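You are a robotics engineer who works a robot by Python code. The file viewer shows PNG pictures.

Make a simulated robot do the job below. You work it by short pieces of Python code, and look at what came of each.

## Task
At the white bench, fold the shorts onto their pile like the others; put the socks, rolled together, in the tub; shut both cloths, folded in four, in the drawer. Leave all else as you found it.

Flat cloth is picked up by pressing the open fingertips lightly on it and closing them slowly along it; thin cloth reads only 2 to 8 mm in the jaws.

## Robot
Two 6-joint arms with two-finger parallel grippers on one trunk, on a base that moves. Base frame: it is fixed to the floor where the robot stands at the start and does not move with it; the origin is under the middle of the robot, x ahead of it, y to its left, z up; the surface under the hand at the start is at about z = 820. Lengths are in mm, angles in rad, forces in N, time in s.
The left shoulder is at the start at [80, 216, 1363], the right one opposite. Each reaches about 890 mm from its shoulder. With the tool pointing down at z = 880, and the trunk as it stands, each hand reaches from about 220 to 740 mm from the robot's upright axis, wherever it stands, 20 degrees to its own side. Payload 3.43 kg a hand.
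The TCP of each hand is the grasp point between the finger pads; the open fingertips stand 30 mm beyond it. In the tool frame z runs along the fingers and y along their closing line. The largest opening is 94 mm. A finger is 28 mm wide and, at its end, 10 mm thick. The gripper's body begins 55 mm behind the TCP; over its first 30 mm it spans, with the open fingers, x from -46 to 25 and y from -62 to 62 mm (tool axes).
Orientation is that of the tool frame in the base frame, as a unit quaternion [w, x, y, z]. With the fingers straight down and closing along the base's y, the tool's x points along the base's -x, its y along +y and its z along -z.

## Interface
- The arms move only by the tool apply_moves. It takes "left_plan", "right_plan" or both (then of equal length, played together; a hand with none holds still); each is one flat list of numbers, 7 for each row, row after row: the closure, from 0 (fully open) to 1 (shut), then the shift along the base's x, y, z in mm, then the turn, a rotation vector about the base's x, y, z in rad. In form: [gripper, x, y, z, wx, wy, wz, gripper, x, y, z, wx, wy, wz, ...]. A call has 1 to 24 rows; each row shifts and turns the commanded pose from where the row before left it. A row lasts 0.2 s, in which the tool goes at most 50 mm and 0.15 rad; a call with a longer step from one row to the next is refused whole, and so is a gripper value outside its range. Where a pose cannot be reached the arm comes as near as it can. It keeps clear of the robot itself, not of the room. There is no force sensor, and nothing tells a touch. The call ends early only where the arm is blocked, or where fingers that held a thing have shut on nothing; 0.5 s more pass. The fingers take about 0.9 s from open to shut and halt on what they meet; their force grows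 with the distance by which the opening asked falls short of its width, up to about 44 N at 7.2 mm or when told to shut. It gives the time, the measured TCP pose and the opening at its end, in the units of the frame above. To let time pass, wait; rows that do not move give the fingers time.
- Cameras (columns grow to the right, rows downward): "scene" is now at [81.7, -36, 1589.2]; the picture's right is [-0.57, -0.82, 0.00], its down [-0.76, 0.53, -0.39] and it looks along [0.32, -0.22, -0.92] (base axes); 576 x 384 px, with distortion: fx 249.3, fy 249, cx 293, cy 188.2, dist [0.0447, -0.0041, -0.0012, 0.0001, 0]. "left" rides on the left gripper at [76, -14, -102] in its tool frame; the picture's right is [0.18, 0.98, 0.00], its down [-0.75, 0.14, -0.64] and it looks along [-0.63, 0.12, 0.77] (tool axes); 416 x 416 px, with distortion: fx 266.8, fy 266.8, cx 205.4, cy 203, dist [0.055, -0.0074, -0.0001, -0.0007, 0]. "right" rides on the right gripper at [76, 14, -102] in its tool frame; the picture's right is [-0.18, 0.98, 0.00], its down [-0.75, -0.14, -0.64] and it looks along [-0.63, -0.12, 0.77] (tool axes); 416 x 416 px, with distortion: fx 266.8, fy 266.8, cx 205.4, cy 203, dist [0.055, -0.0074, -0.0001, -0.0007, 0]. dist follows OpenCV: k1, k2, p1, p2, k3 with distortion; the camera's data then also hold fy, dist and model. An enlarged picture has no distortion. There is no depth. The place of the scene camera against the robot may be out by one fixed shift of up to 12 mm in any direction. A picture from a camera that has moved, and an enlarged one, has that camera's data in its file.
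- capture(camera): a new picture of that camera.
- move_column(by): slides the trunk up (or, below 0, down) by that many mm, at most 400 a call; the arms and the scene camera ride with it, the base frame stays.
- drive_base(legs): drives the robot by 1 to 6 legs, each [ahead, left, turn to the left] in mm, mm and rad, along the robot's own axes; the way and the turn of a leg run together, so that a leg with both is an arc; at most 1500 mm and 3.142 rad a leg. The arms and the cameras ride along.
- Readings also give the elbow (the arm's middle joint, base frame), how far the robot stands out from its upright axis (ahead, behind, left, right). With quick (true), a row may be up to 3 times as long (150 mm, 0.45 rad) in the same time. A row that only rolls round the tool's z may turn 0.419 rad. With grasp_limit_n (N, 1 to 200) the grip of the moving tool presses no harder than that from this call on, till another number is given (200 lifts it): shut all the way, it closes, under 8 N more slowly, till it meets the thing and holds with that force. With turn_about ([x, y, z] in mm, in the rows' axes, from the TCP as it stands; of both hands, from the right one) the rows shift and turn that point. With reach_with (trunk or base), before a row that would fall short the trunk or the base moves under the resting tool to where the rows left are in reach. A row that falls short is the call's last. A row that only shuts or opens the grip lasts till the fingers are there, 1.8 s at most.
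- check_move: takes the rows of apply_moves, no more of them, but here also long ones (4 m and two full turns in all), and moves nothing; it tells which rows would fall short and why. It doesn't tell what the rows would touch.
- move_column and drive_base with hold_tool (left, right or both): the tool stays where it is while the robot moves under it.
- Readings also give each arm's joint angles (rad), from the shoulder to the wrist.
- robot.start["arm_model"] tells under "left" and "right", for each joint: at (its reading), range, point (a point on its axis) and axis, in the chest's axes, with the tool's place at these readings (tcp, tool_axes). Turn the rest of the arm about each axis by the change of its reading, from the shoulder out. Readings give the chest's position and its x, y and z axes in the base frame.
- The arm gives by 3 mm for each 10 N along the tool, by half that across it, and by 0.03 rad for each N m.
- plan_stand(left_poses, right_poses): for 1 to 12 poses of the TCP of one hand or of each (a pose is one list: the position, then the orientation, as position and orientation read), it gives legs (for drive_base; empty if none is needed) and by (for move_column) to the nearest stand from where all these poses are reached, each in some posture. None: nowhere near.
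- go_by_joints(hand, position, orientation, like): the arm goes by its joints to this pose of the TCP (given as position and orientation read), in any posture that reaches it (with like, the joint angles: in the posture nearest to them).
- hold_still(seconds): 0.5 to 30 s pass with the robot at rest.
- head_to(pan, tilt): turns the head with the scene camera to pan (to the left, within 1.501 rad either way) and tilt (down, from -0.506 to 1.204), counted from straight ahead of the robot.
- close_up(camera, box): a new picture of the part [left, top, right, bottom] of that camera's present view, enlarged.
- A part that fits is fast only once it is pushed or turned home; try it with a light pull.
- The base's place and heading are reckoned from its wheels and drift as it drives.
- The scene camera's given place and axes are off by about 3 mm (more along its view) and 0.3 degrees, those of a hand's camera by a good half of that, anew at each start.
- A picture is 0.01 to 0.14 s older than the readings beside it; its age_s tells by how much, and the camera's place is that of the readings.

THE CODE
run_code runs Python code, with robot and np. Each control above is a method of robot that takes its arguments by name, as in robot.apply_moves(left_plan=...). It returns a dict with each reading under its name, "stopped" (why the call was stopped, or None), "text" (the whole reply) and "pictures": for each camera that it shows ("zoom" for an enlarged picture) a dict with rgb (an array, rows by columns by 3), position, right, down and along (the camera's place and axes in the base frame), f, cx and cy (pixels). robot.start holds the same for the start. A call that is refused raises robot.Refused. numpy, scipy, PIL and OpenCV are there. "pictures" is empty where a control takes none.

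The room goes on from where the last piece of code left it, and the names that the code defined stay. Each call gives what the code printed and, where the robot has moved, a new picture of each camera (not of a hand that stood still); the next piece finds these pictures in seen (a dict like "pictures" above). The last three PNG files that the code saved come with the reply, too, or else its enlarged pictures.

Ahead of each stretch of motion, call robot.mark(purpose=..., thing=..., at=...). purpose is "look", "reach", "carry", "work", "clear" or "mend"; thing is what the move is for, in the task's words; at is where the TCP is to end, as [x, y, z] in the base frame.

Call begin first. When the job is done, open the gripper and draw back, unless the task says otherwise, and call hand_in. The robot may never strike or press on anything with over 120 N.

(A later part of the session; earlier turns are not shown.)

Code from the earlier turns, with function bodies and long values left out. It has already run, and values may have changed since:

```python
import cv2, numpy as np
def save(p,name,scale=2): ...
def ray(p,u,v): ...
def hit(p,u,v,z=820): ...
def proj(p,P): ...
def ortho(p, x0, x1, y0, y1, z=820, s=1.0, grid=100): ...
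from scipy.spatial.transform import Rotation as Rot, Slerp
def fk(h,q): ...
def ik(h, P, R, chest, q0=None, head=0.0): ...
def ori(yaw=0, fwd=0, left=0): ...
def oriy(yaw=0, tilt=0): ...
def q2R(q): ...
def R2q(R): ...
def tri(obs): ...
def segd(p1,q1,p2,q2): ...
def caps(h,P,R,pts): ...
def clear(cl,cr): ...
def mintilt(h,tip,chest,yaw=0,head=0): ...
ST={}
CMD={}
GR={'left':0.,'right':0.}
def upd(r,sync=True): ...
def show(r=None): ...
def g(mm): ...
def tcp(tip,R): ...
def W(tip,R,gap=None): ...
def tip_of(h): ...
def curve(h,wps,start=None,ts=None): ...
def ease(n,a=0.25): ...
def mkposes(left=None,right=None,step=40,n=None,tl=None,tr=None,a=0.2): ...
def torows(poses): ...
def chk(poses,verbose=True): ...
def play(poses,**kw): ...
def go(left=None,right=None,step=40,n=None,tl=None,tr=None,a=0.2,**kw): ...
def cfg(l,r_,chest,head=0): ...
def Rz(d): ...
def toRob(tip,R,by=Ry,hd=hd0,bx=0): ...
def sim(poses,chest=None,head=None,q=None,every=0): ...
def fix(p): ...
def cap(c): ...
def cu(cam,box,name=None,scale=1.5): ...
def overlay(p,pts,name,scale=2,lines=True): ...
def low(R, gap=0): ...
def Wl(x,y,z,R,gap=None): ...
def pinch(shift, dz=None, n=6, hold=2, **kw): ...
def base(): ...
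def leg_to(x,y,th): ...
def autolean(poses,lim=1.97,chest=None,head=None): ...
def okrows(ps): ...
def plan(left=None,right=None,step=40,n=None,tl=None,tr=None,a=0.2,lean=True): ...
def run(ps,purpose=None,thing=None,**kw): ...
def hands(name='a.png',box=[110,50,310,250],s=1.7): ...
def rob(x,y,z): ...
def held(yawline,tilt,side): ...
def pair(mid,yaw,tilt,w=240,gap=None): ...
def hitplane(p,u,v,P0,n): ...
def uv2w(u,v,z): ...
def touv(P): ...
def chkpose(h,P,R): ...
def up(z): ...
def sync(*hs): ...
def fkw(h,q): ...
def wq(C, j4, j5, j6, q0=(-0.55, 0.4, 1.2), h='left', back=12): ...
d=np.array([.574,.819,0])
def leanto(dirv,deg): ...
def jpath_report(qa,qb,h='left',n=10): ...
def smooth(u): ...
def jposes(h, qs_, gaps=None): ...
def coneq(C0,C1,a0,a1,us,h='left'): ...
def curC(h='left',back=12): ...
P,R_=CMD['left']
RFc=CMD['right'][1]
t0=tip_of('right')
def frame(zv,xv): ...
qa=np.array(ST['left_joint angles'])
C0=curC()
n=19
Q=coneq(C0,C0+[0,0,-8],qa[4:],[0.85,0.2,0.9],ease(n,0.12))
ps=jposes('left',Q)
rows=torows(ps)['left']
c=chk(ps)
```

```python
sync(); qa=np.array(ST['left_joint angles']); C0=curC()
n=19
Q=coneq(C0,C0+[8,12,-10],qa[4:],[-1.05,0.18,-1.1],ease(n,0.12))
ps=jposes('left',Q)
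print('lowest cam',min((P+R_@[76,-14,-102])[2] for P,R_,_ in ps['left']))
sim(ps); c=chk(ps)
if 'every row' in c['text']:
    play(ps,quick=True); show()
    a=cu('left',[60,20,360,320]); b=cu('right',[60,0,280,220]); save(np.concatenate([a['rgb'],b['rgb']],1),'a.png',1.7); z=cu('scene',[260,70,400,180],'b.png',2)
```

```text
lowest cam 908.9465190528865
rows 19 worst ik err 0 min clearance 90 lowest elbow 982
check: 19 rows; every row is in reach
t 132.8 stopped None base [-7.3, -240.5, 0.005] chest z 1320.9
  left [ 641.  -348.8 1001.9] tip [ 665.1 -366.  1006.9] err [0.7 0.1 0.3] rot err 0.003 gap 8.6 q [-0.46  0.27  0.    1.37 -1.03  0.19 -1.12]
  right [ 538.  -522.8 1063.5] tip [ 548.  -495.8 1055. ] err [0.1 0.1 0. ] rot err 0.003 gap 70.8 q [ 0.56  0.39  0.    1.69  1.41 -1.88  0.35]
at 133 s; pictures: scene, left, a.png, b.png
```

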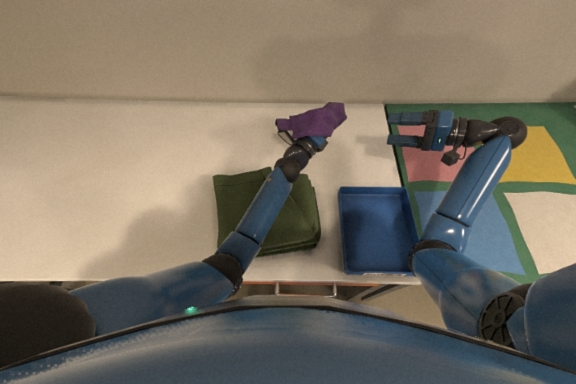

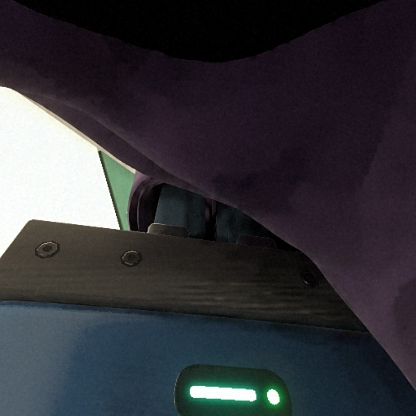

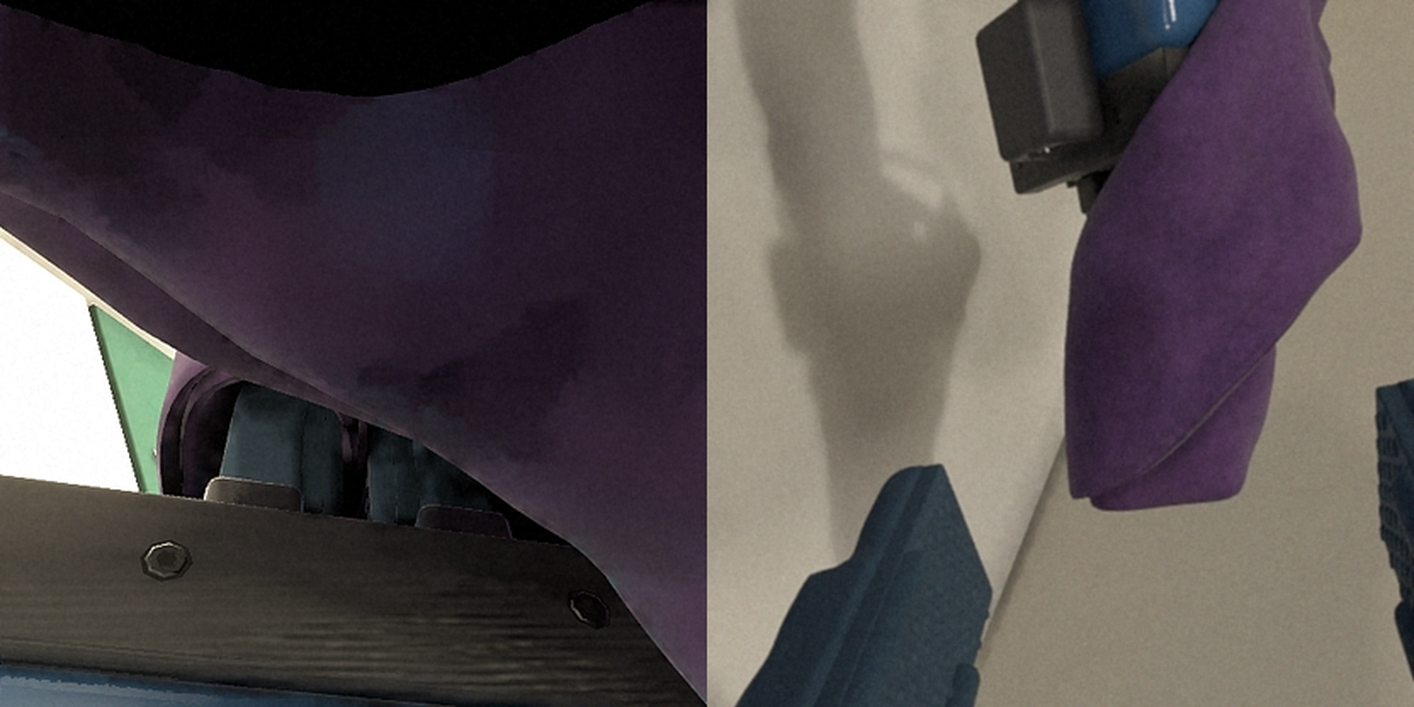

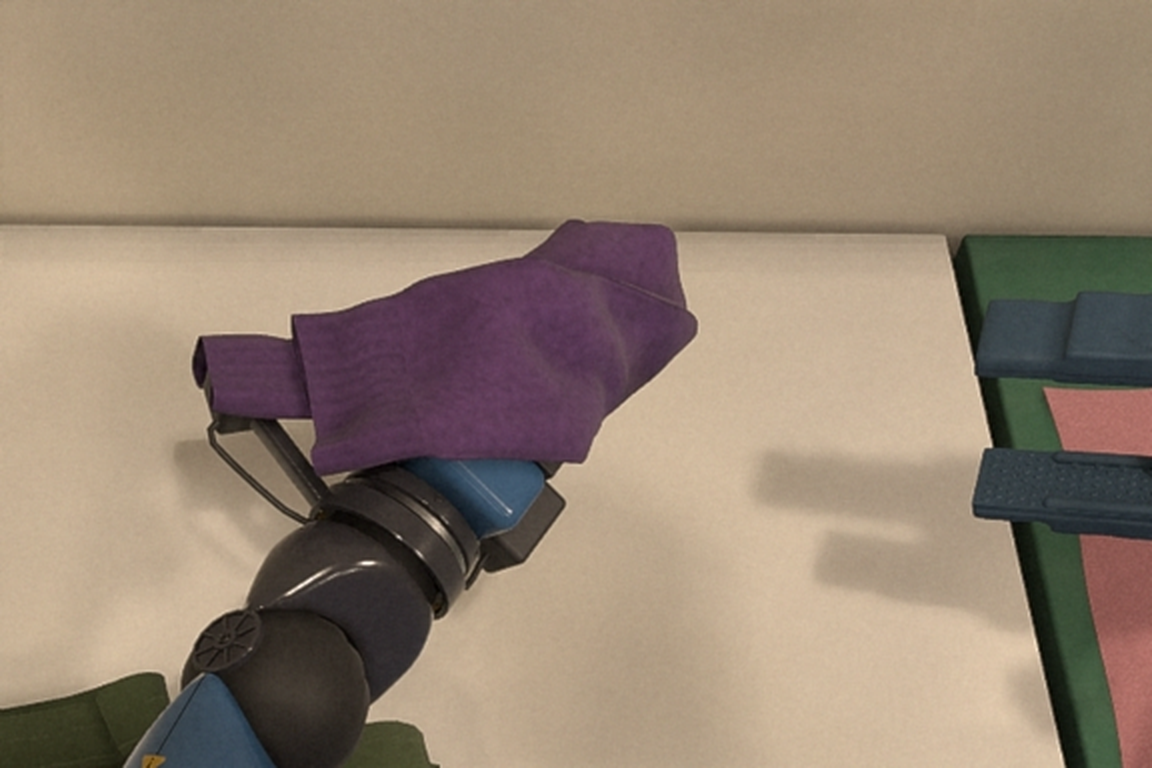

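```python
sync(); qa=np.array(ST['left_joint angles']); C0=curC()
n=22; us=np.arange(1,n+1)/n; Q=[]; q0=qa[[0,1,3]]
for u in us:
    s1=smooth(u/0.55); s2=smooth((u-0.35)/0.65)
    j4=qa[4]+(-2.76-qa[4])*s1; j6=qa[6]-(j4-qa[4]); j5=qa[5]+(1.4-qa[5])*s2
    q=wq(C0+np.array([-10,10,35])*smooth(u),j4,j5,j6,q0=q0); q0=q[[0,1,3]]; Q.append(q)
ps=jposes('left',Q); rows=torows(ps)['left']; print(np.linalg.norm(rows[:,1:4],axis=1).max(),np.linalg.norm(rows[:,4:],axis=1).max())
print(ps['left'][-1][1].round(2),Q[-1].round(2))
sim(ps); c=chk(ps)
if 'every row' in c['text']:
    robot.mark(purpose="mend",thing="the socks' legs off the gripper body",at=[630,-340,1030])
    play(ps); show()
    a=cu('left',[60,20,360,320]); b=cu('right',[40,0,300,260]); save(np.concatenate([a['rgb'],b['rgb']],1),'a.png',1.7); z=cu('scene',[250,60,400,180],'b.png',2)
```

```text
2.1948812638043336 0.08736043415488057
[[ 0.89 -0.03  0.45]
 [ 0.27 -0.77 -0.58]
 [ 0.37  0.64 -0.68]] [-0.39  0.52  0.    1.62 -2.76  1.4   0.61]
rows 22 worst ik err 0 min clearance 118 lowest elbow 979
check: 22 rows; every row is in reach
t 137.6 stopped None base [-7.3, -240.5, 0.005] chest z 1320.9
  left [ 626.7 -338.4 1026.5] tip [ 640.3 -355.7 1006.1] err [-0.1  0.5 -0.3] rot err 0.006 gap 8.6 q [-0.39  0.52  0.    1.62 -2.76  1.4   0.61]
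  right [ 537.9 -522.7 1063.6] tip [ 547.9 -495.7 1055.1] err [-0.1  0.1  0.1] rot err 0.0 gap 70.8 q [ 0.56  0.39  0.    1.69  1.41 -1.88  0.35]
at 138 s; pictures: scene, left, a.png, b.png
```

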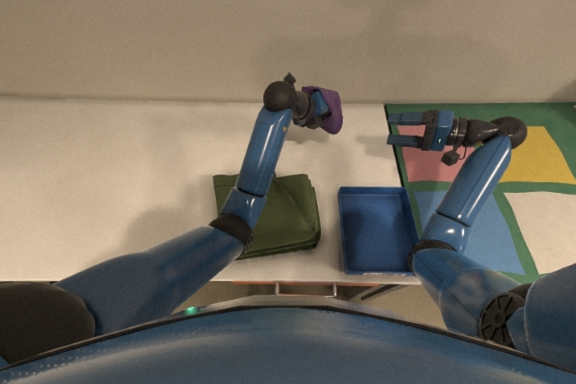

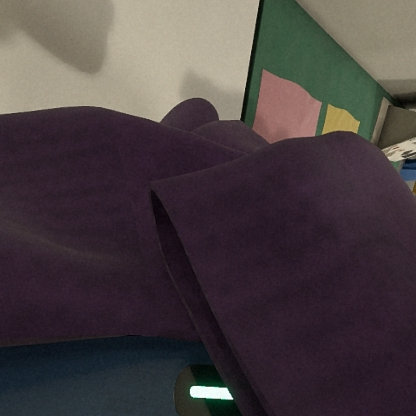

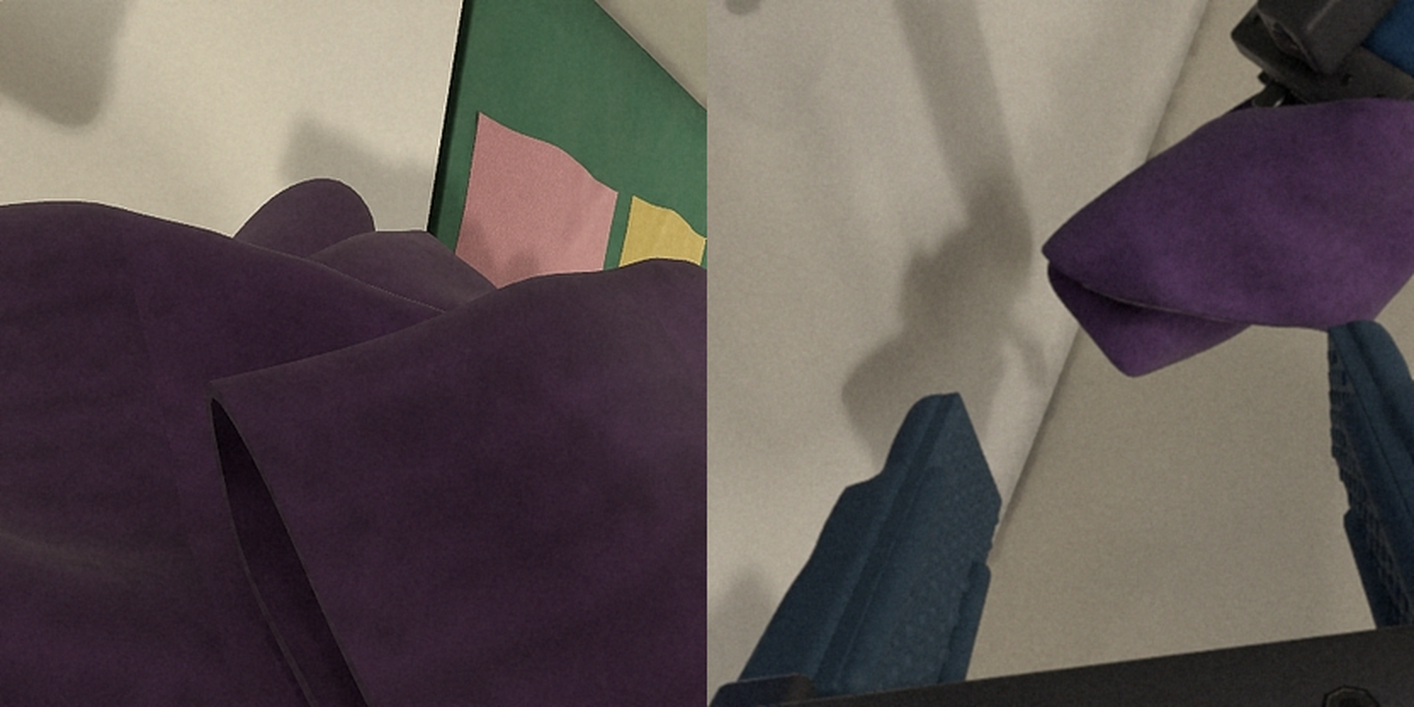

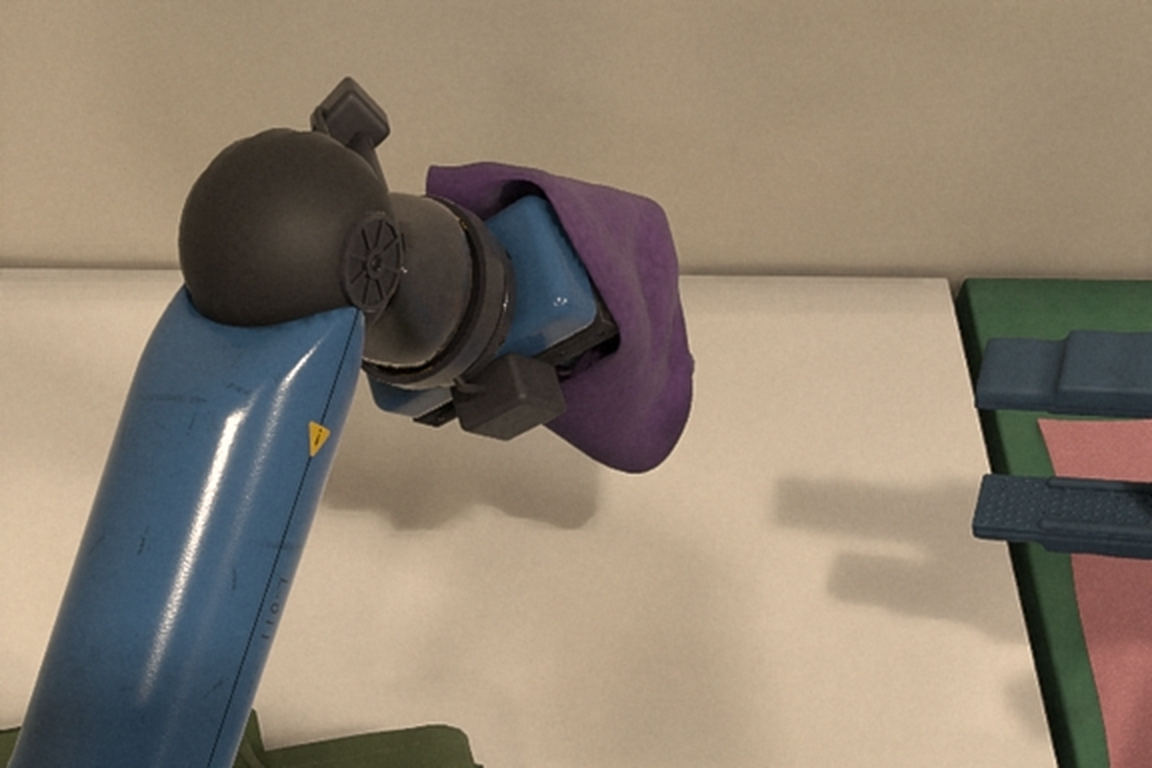

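```python
def spin(h,ang,step=0.3,dP=(0,0,0),dR=None,gap=None):
    P,R_=CMD[h]; n=int(np.ceil(abs(ang)/step/0.85)); out=[]
    for u in ease(n,0.15):
        R1=R_@Rot.from_rotvec([0,0,ang*u]).as_matrix()
        if dR is not None: R1=Rot.from_rotvec(np.array(dR)*u).as_matrix()@R1
        out.append((P+np.array(dP)*u,R1,GR[h] if gap is None else g(gap)))
    return {h:out}
sync()
ps=spin('left',-2.3); q=sim(ps); print(q['left'].round(2)); c=chk(ps)
if 'every row' in c['text']:
    play(ps); show()
    a=cu('left',[60,20,360,320]); b=cu('right',[0,0,300,260]); save(np.concatenate([a['rgb'],b['rgb']],1),'a.png',1.7); z=cu('scene',[250,60,400,180],'b.png',2)
```

```text
rows 10 worst ik err 0 min clearance 120 lowest elbow 1000
[-0.39  0.52  0.    1.62 -2.77  1.4   2.91]
check: 10 rows; every row is in reach
t 141.2 stopped None base [-7.3, -240.5, 0.005] chest z 1320.9
  left [ 626.7 -338.6 1026.8] tip [ 640.4 -355.7 1006.3] err [ 0.  -0.2  0.3] rot err 0.007 gap 8.6 q [-0.4   0.52  0.    1.62 -2.78  1.4   2.92]
  right [ 538.  -522.8 1063.5] tip [ 548.  -495.8 1055. ] err [ 0.1 -0.1 -0.1] rot err 0.0 gap 70.8 q [ 0.56  0.39  0.    1.69  1.41 -1.88  0.35]
at 142 s; pictures: scene, left, a.png, b.png
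```

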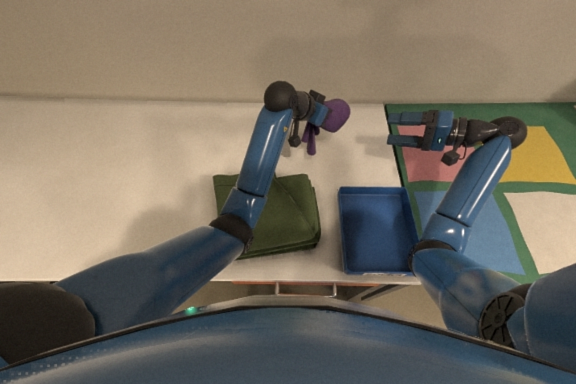

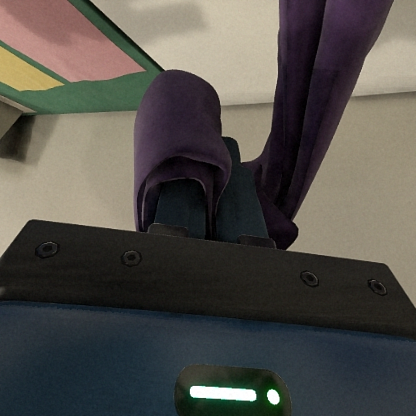

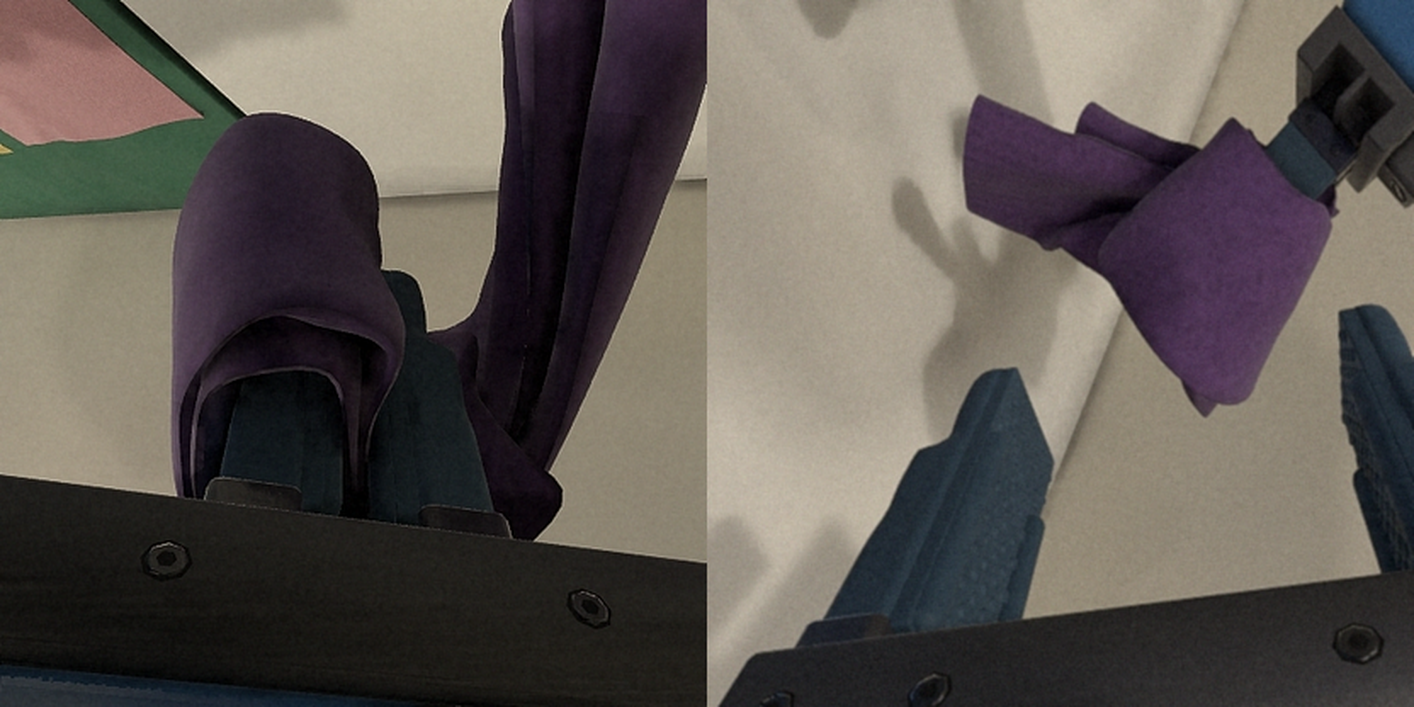

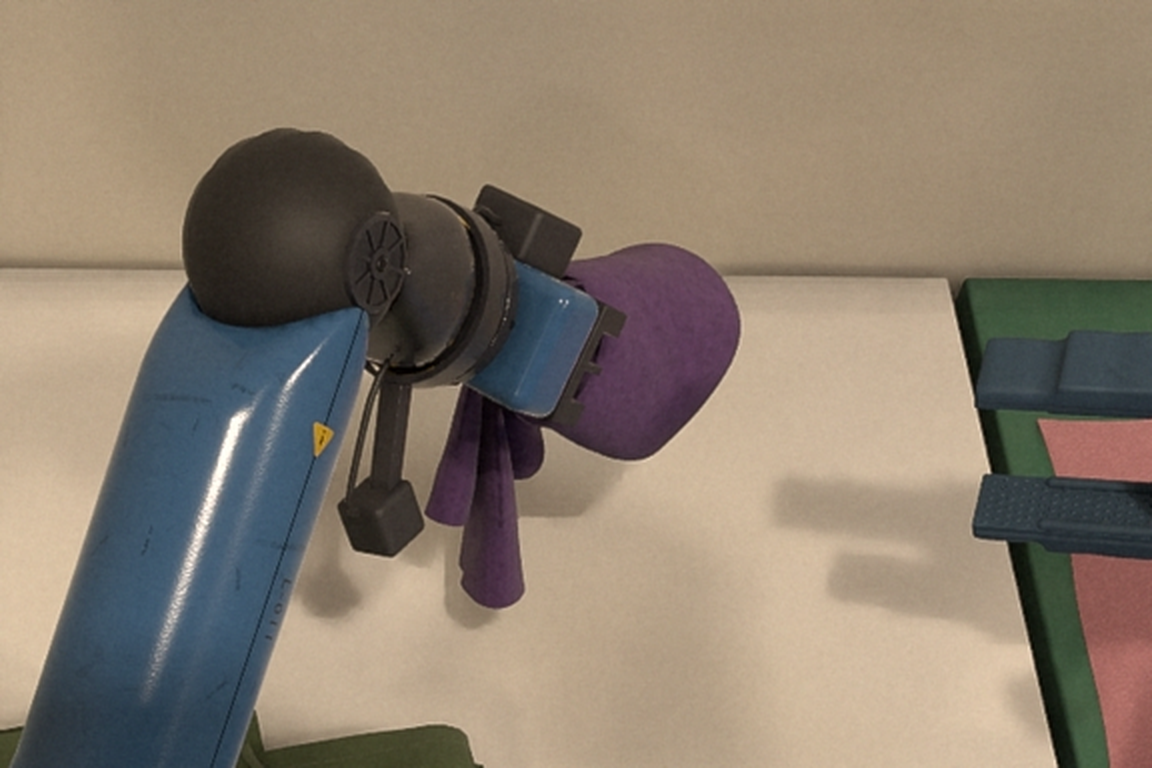

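```python
sync()
ps=spin('left',2.9,step=0.25); q=sim(ps); c=chk(ps)
def look3():
    a=cu('left',[60,20,360,320]); b=cu('right',[40,0,300,260]); save(np.concatenate([a['rgb'],b['rgb']],1),'a.png',1.7); return cu('scene',[250,60,400,180],'b.png',2)
if 'every row' in c['text']:
    robot.mark(purpose="work",thing="roll the socks together",at=[627,-339,1027])
    play(ps); show(); z=look3()
```

```text
rows 14 worst ik err 0 min clearance 120 lowest elbow 1000
check: 14 rows; every row is in reach
t 145.9 stopped None base [-7.3, -240.5, 0.005] chest z 1320.9
  left [ 626.9 -338.7 1027.3] tip [ 640.6 -355.8 1006.8] err [ 0.2 -0.1  0.5] rot err 0.002 gap 8.6 q [-0.4   0.52  0.    1.62 -2.78  1.4   0.01]
  right [ 538.  -522.7 1063.6] tip [ 548.  -495.7 1055.1] err [0.  0.1 0.1] rot err 0.0 gap 70.8 q [ 0.56  0.39  0.    1.69  1.41 -1.88  0.35]
at 147 s; pictures: scene, left, a.png, b.png
```

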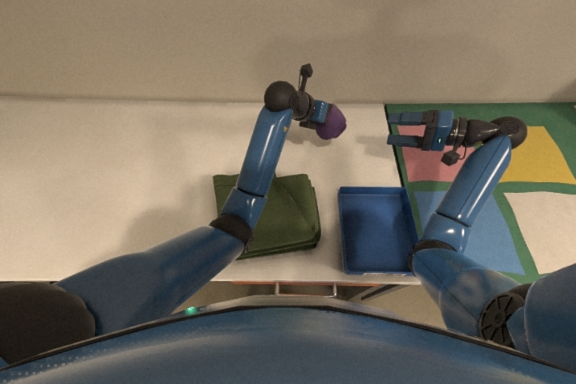

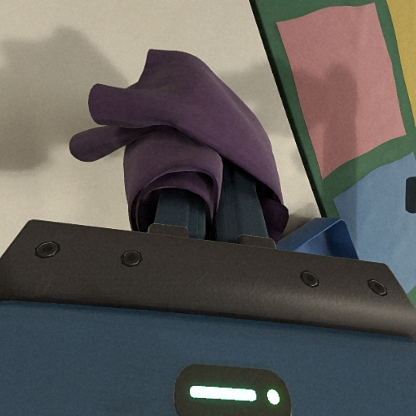

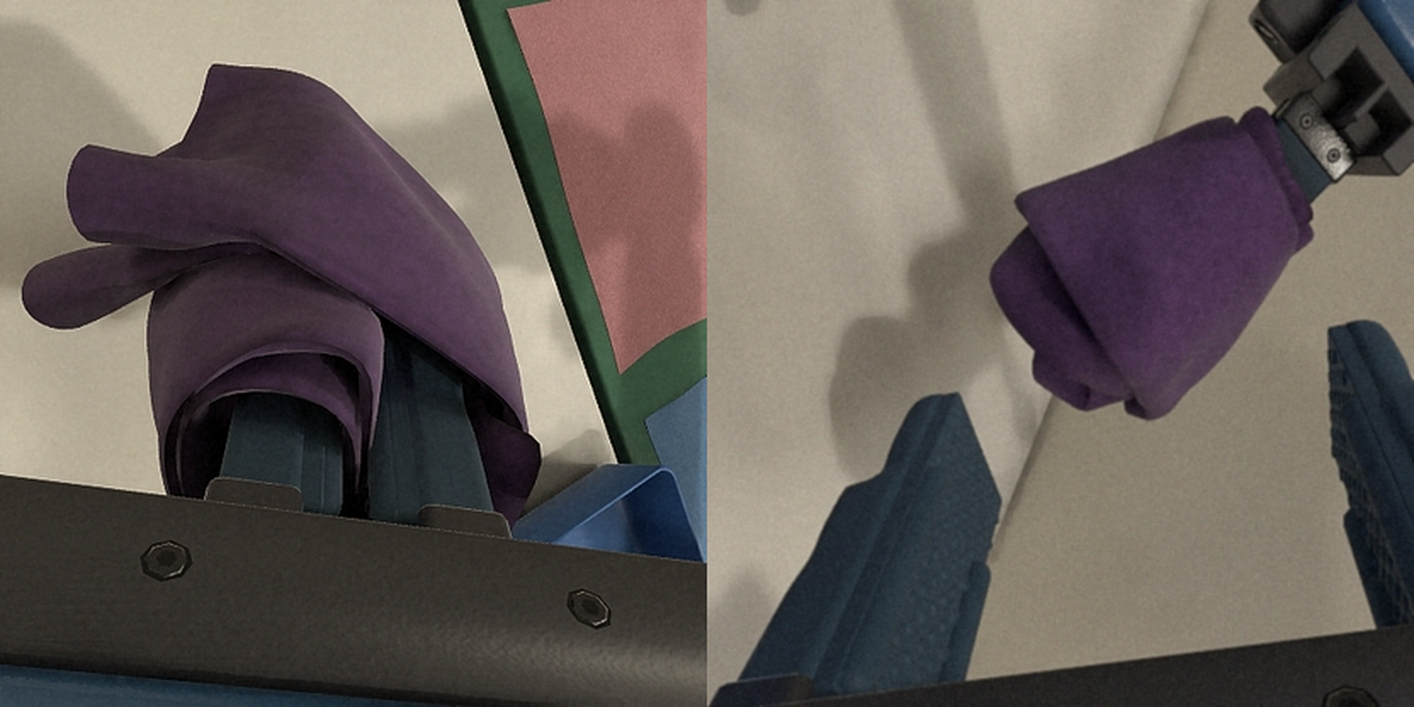

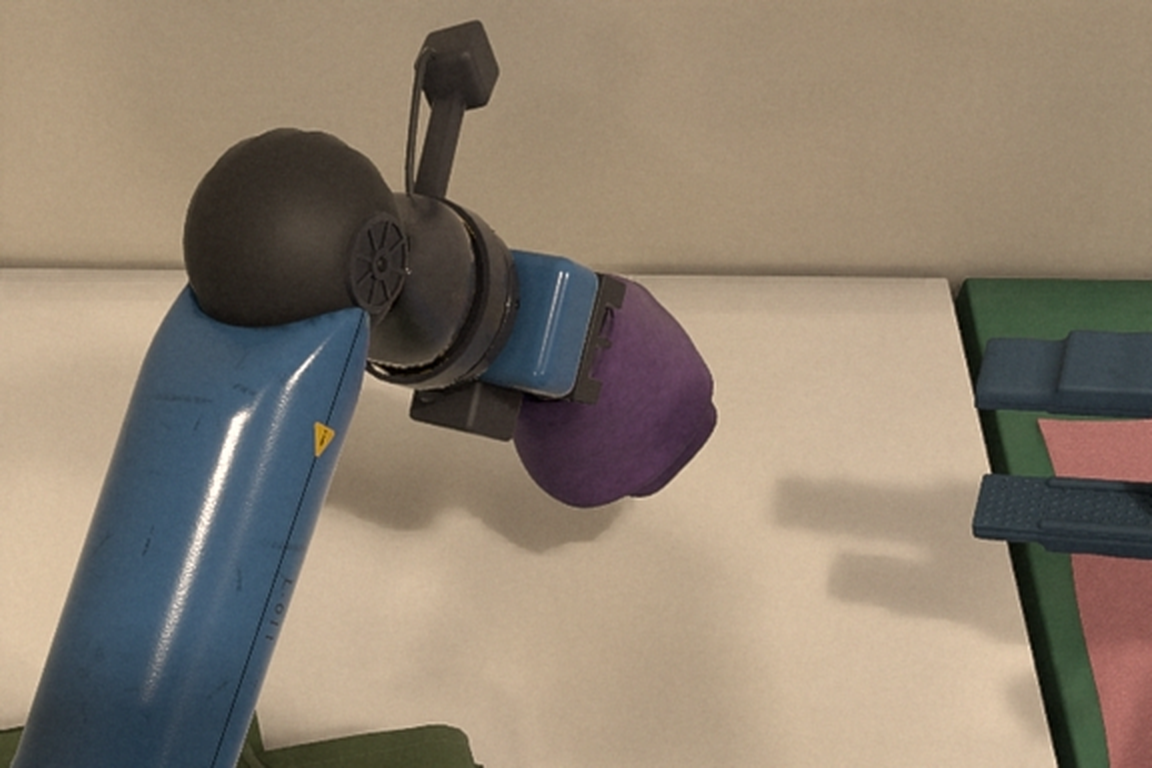

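```python
sync(); qa=np.array(ST['left_joint angles']); C0=curC(); print(C0.round())
n=12; Q=[]; q0=qa[[0,1,3]]; C1=np.array([615,-345,975.])
for u in np.arange(1,n+1)/n:
    s=smooth(u/0.85); s2=smooth((u-0.25)/0.75)
    q=wq(C0+(C1-C0)*smooth(u),-2.78,qa[5]+(0.42-qa[5])*s,qa[6]-1.0*s2,q0=q0); q0=q[[0,1,3]]; Q.append(q)
ps=jposes('left',Q); rows=torows(ps)['left']; print(np.linalg.norm(rows[:,1:4],axis=1).max(),np.linalg.norm(rows[:,4:],axis=1).max())
print(ps['left'][-1][1].round(2),Q[-1].round(2))
sim(ps); c=chk(ps)
if 'every row' in c['text']:
    play(ps,quick=True); show(); z=look3()
```

```text
[ 622. -332. 1036.]
6.891113879820818 0.17121047012199317
[[-0.23 -0.56  0.8 ]
 [-0.56 -0.6  -0.58]
 [ 0.8  -0.58 -0.18]] [-0.48  0.24  0.    1.55 -2.78  0.42 -0.99]
rows 12 worst ik err 0 min clearance 115 lowest elbow 978
check: 12 rows; every row is in reach
t 150.2 stopped None base [-7.3, -240.5, 0.005] chest z 1320.9
  left [ 624.1 -351.7  971.9] tip [ 648.1 -368.9  966.6] err [-0.3  0.3 -0.6] rot err 0.004 gap 8.6 q [-0.48  0.24  0.    1.55 -2.78  0.42 -0.98]
  right [ 538.  -522.7 1063.6] tip [ 548.  -495.7 1055.1] err [0. 0. 0.] rot err 0.0 gap 70.8 q [ 0.56  0.39  0.    1.69  1.41 -1.88  0.35]
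at 151 s; pictures: scene, left, a.png, b.png
```

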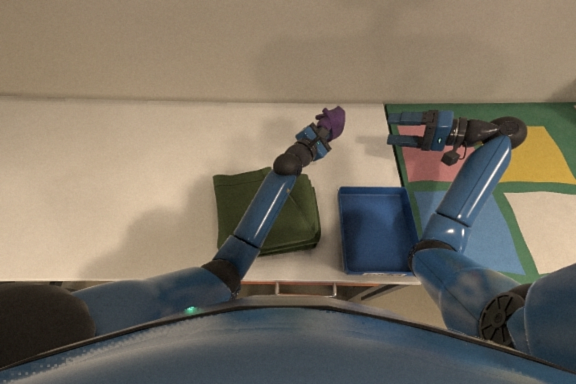

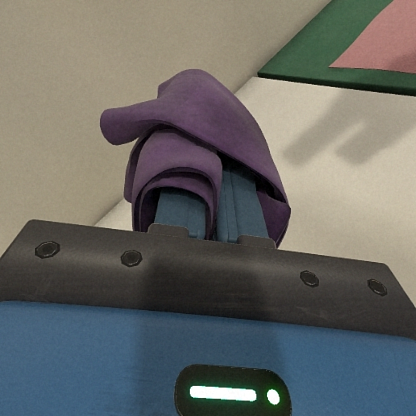

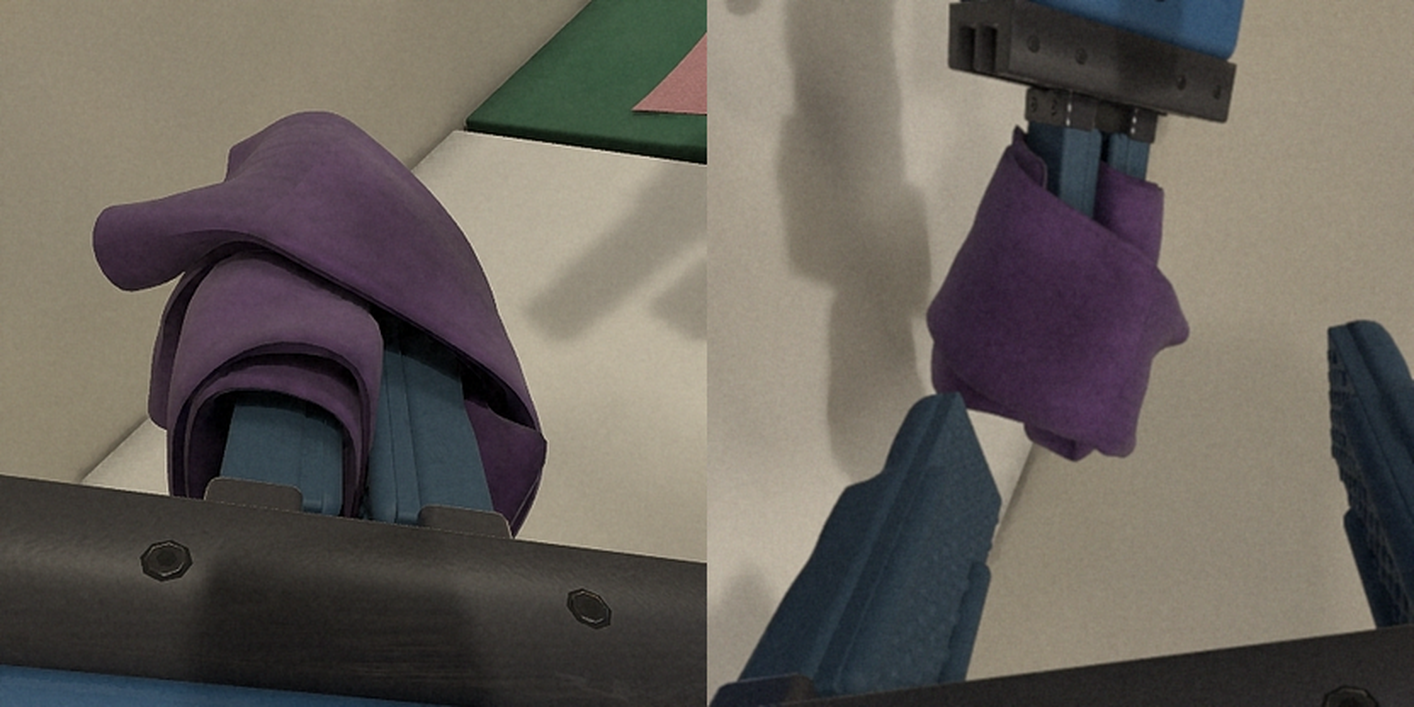

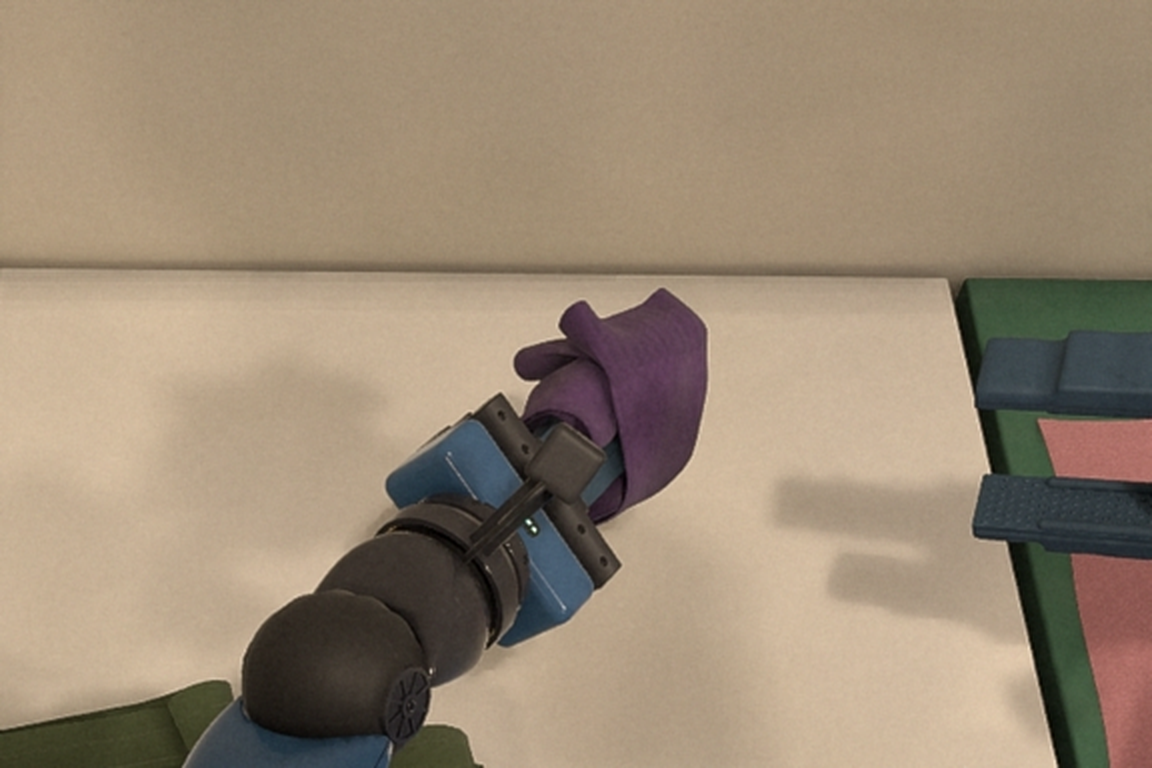

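```python
sync(); qa=np.array(ST['left_joint angles']); C0=curC()
n=22; Q=[]; q0=qa[[0,1,3]]; C1=np.array([648,-372,1032.])
for u in np.arange(1,n+1)/n:
    q=wq(C0+(C1-C0)*smooth(u/0.7),-2.78,qa[5]+(1.15-qa[5])*smooth(u/0.55),qa[6]+(2.9-qa[6])*smooth((u-0.1)/0.9),q0=q0); q0=q[[0,1,3]]; Q.append(q)
ps=jposes('left',Q); rows=torows(ps)['left']; print(np.linalg.norm(rows[:,1:4],axis=1).max(),np.linalg.norm(rows[:,4:],axis=1).max())
print(ps['left'][-1][1].round(2),Q[-1].round(2))
sim(ps); c=chk(ps)
if 'every row' in c['text']:
    robot.mark(purpose="mend",thing="the socks' loose roll",at=[730,-280,885])
    play(ps,quick=True); show(); z=look3()
```

```text
6.416810683088288 0.2918949355341798
[[-0.49  0.68  0.54]
 [ 0.32  0.72 -0.61]
 [-0.81 -0.13 -0.58]] [-0.44  0.56  0.    1.48 -2.78  1.15  2.9 ]
rows 22 worst ik err 0 min clearance 87 lowest elbow 978
check: 22 rows; every row is in reach
t 155.4 stopped None base [-7.3, -240.5, 0.005] chest z 1320.9
  left [ 655.1 -379.7 1025.9] tip [ 671.4 -398.  1008.7] err [ 0.2 -0.7  0.4] rot err 0.004 gap 8.6 q [-0.45  0.56  0.    1.48 -2.78  1.15  2.91]
  right [ 538.1 -522.8 1063.5] tip [ 548.1 -495.8 1055. ] err [ 0.1 -0.1 -0.1] rot err 0.0 gap 70.8 q [ 0.56  0.39  0.    1.69  1.41 -1.88  0.35]
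at 156 s; pictures: scene, left, a.png, b.png
```

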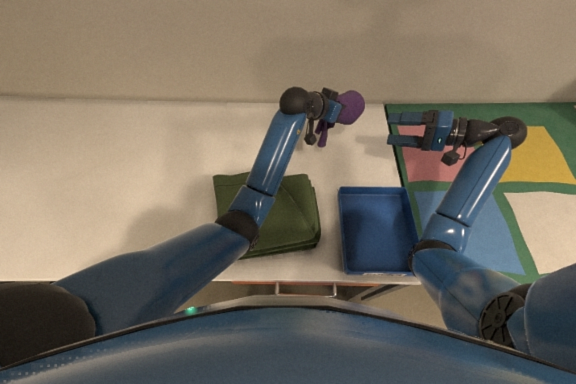

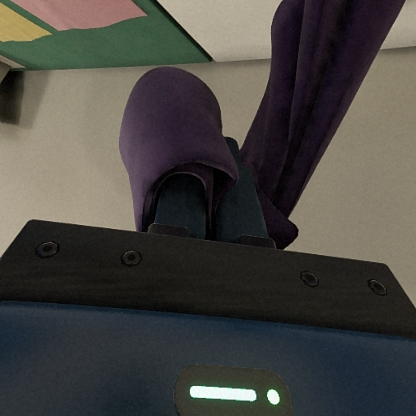

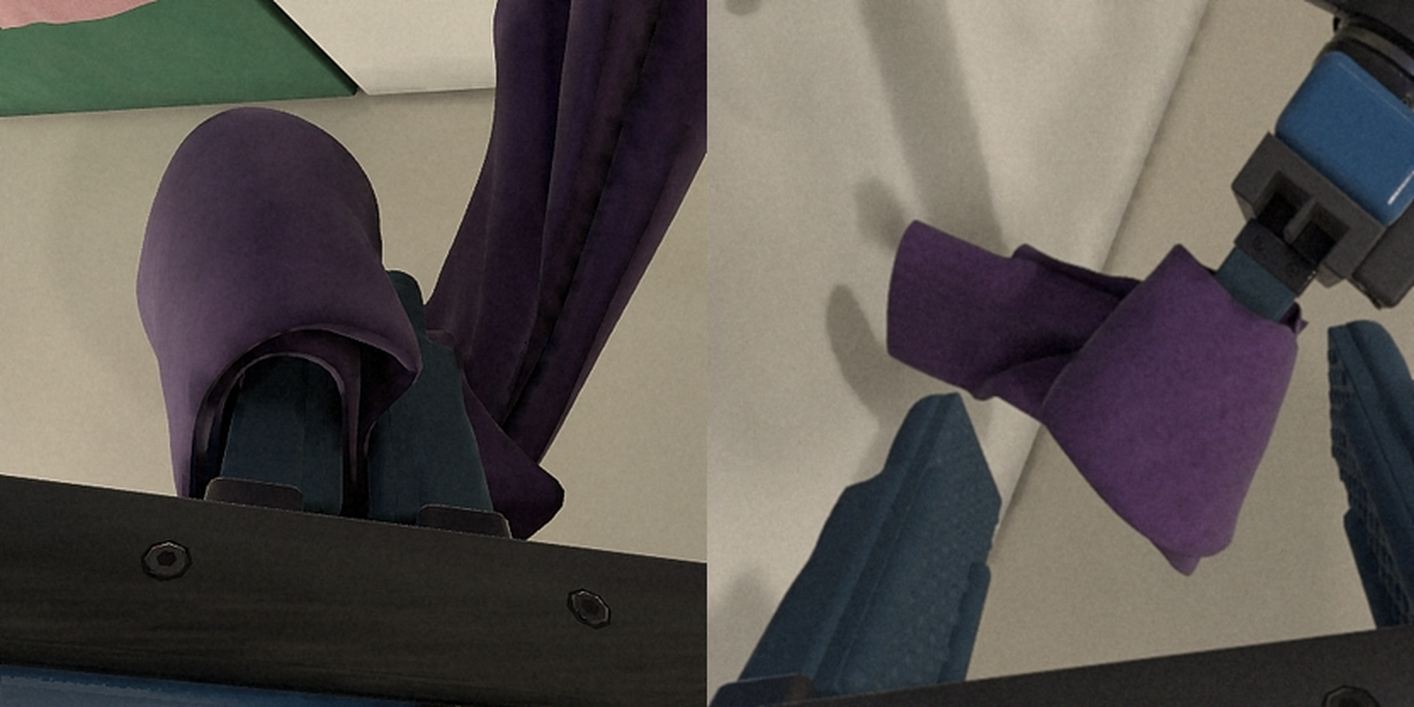

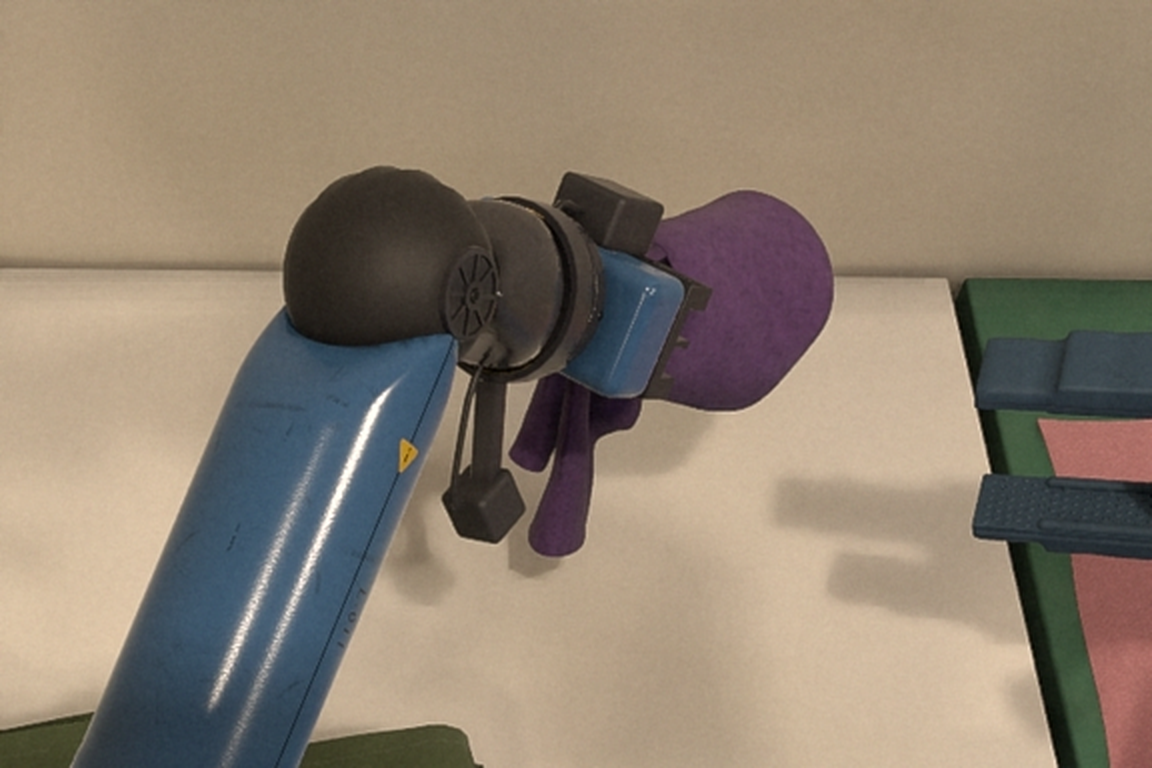

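```python
sync(); qa=np.array(ST['left_joint angles']); C0=curC()
n=15; Q=[]; q0=qa[[0,1,3]]; C1=np.array([715,-232,895.])
for u in ease(n,0.15):
    C=C0+(C1-C0)*u; C[2]=C0[2]+(C1[2]-C0[2])*u**1.15
    q=wq(C,-2.78,qa[5]+(0.72-qa[5])*u,qa[6],q0=q0); q0=q[[0,1,3]]; Q.append(q)
ps=jposes('left',Q); print(ps['left'][-1][1].round(2),Q[-1].round(2)); P,R_,_=ps['left'][-1]; print('cam',(P+R_@[76,-14,-102]).round())
pr=autolean(mkposes(right=[W([575,-480,1000],leanto([0.7,0.7,0],42)@oriy(-10,0),60),W([615,-425,915],oriy(-22,10),50)],n=n,tr=[.45,1]))
ps.update(pr); print(okrows(ps))
sim(ps); c=chk(ps)
if 'every row' in c['text'] and okrows(ps):
    play(ps); show(); z=look3()
```

```text
[[-0.58  0.39  0.72]
 [ 0.1   0.91 -0.41]
 [-0.81 -0.17 -0.56]] [-0.24  0.48  0.    1.16 -2.78  0.72  2.91]
cam [ 601. -200.  886.]
True
rows 15 worst ik err 0 min clearance 84 lowest elbow 990
check: 15 rows; every row is in reach
t 159.4 stopped None base [-7.3, -240.5, 0.005] chest z 1320.9
  left [ 723.4 -235.4  887.9] tip [ 745.  -247.7  871.1] err [-0.3  0.9  0.2] rot err 0.001 gap 8.6 q [-0.24  0.48  0.    1.17 -2.78  0.72  2.9 ]
  right [ 609.7 -422.2  944.4] tip [ 614.6 -424.   914.9] err [-0.5  0.8 -0.1] rot err 0.007 gap 50.6 q [-0.1   0.52  0.    1.57 -0.08 -1.92  0.46]
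at 160 s; pictures: scene, right, left, a.png, b.png
```

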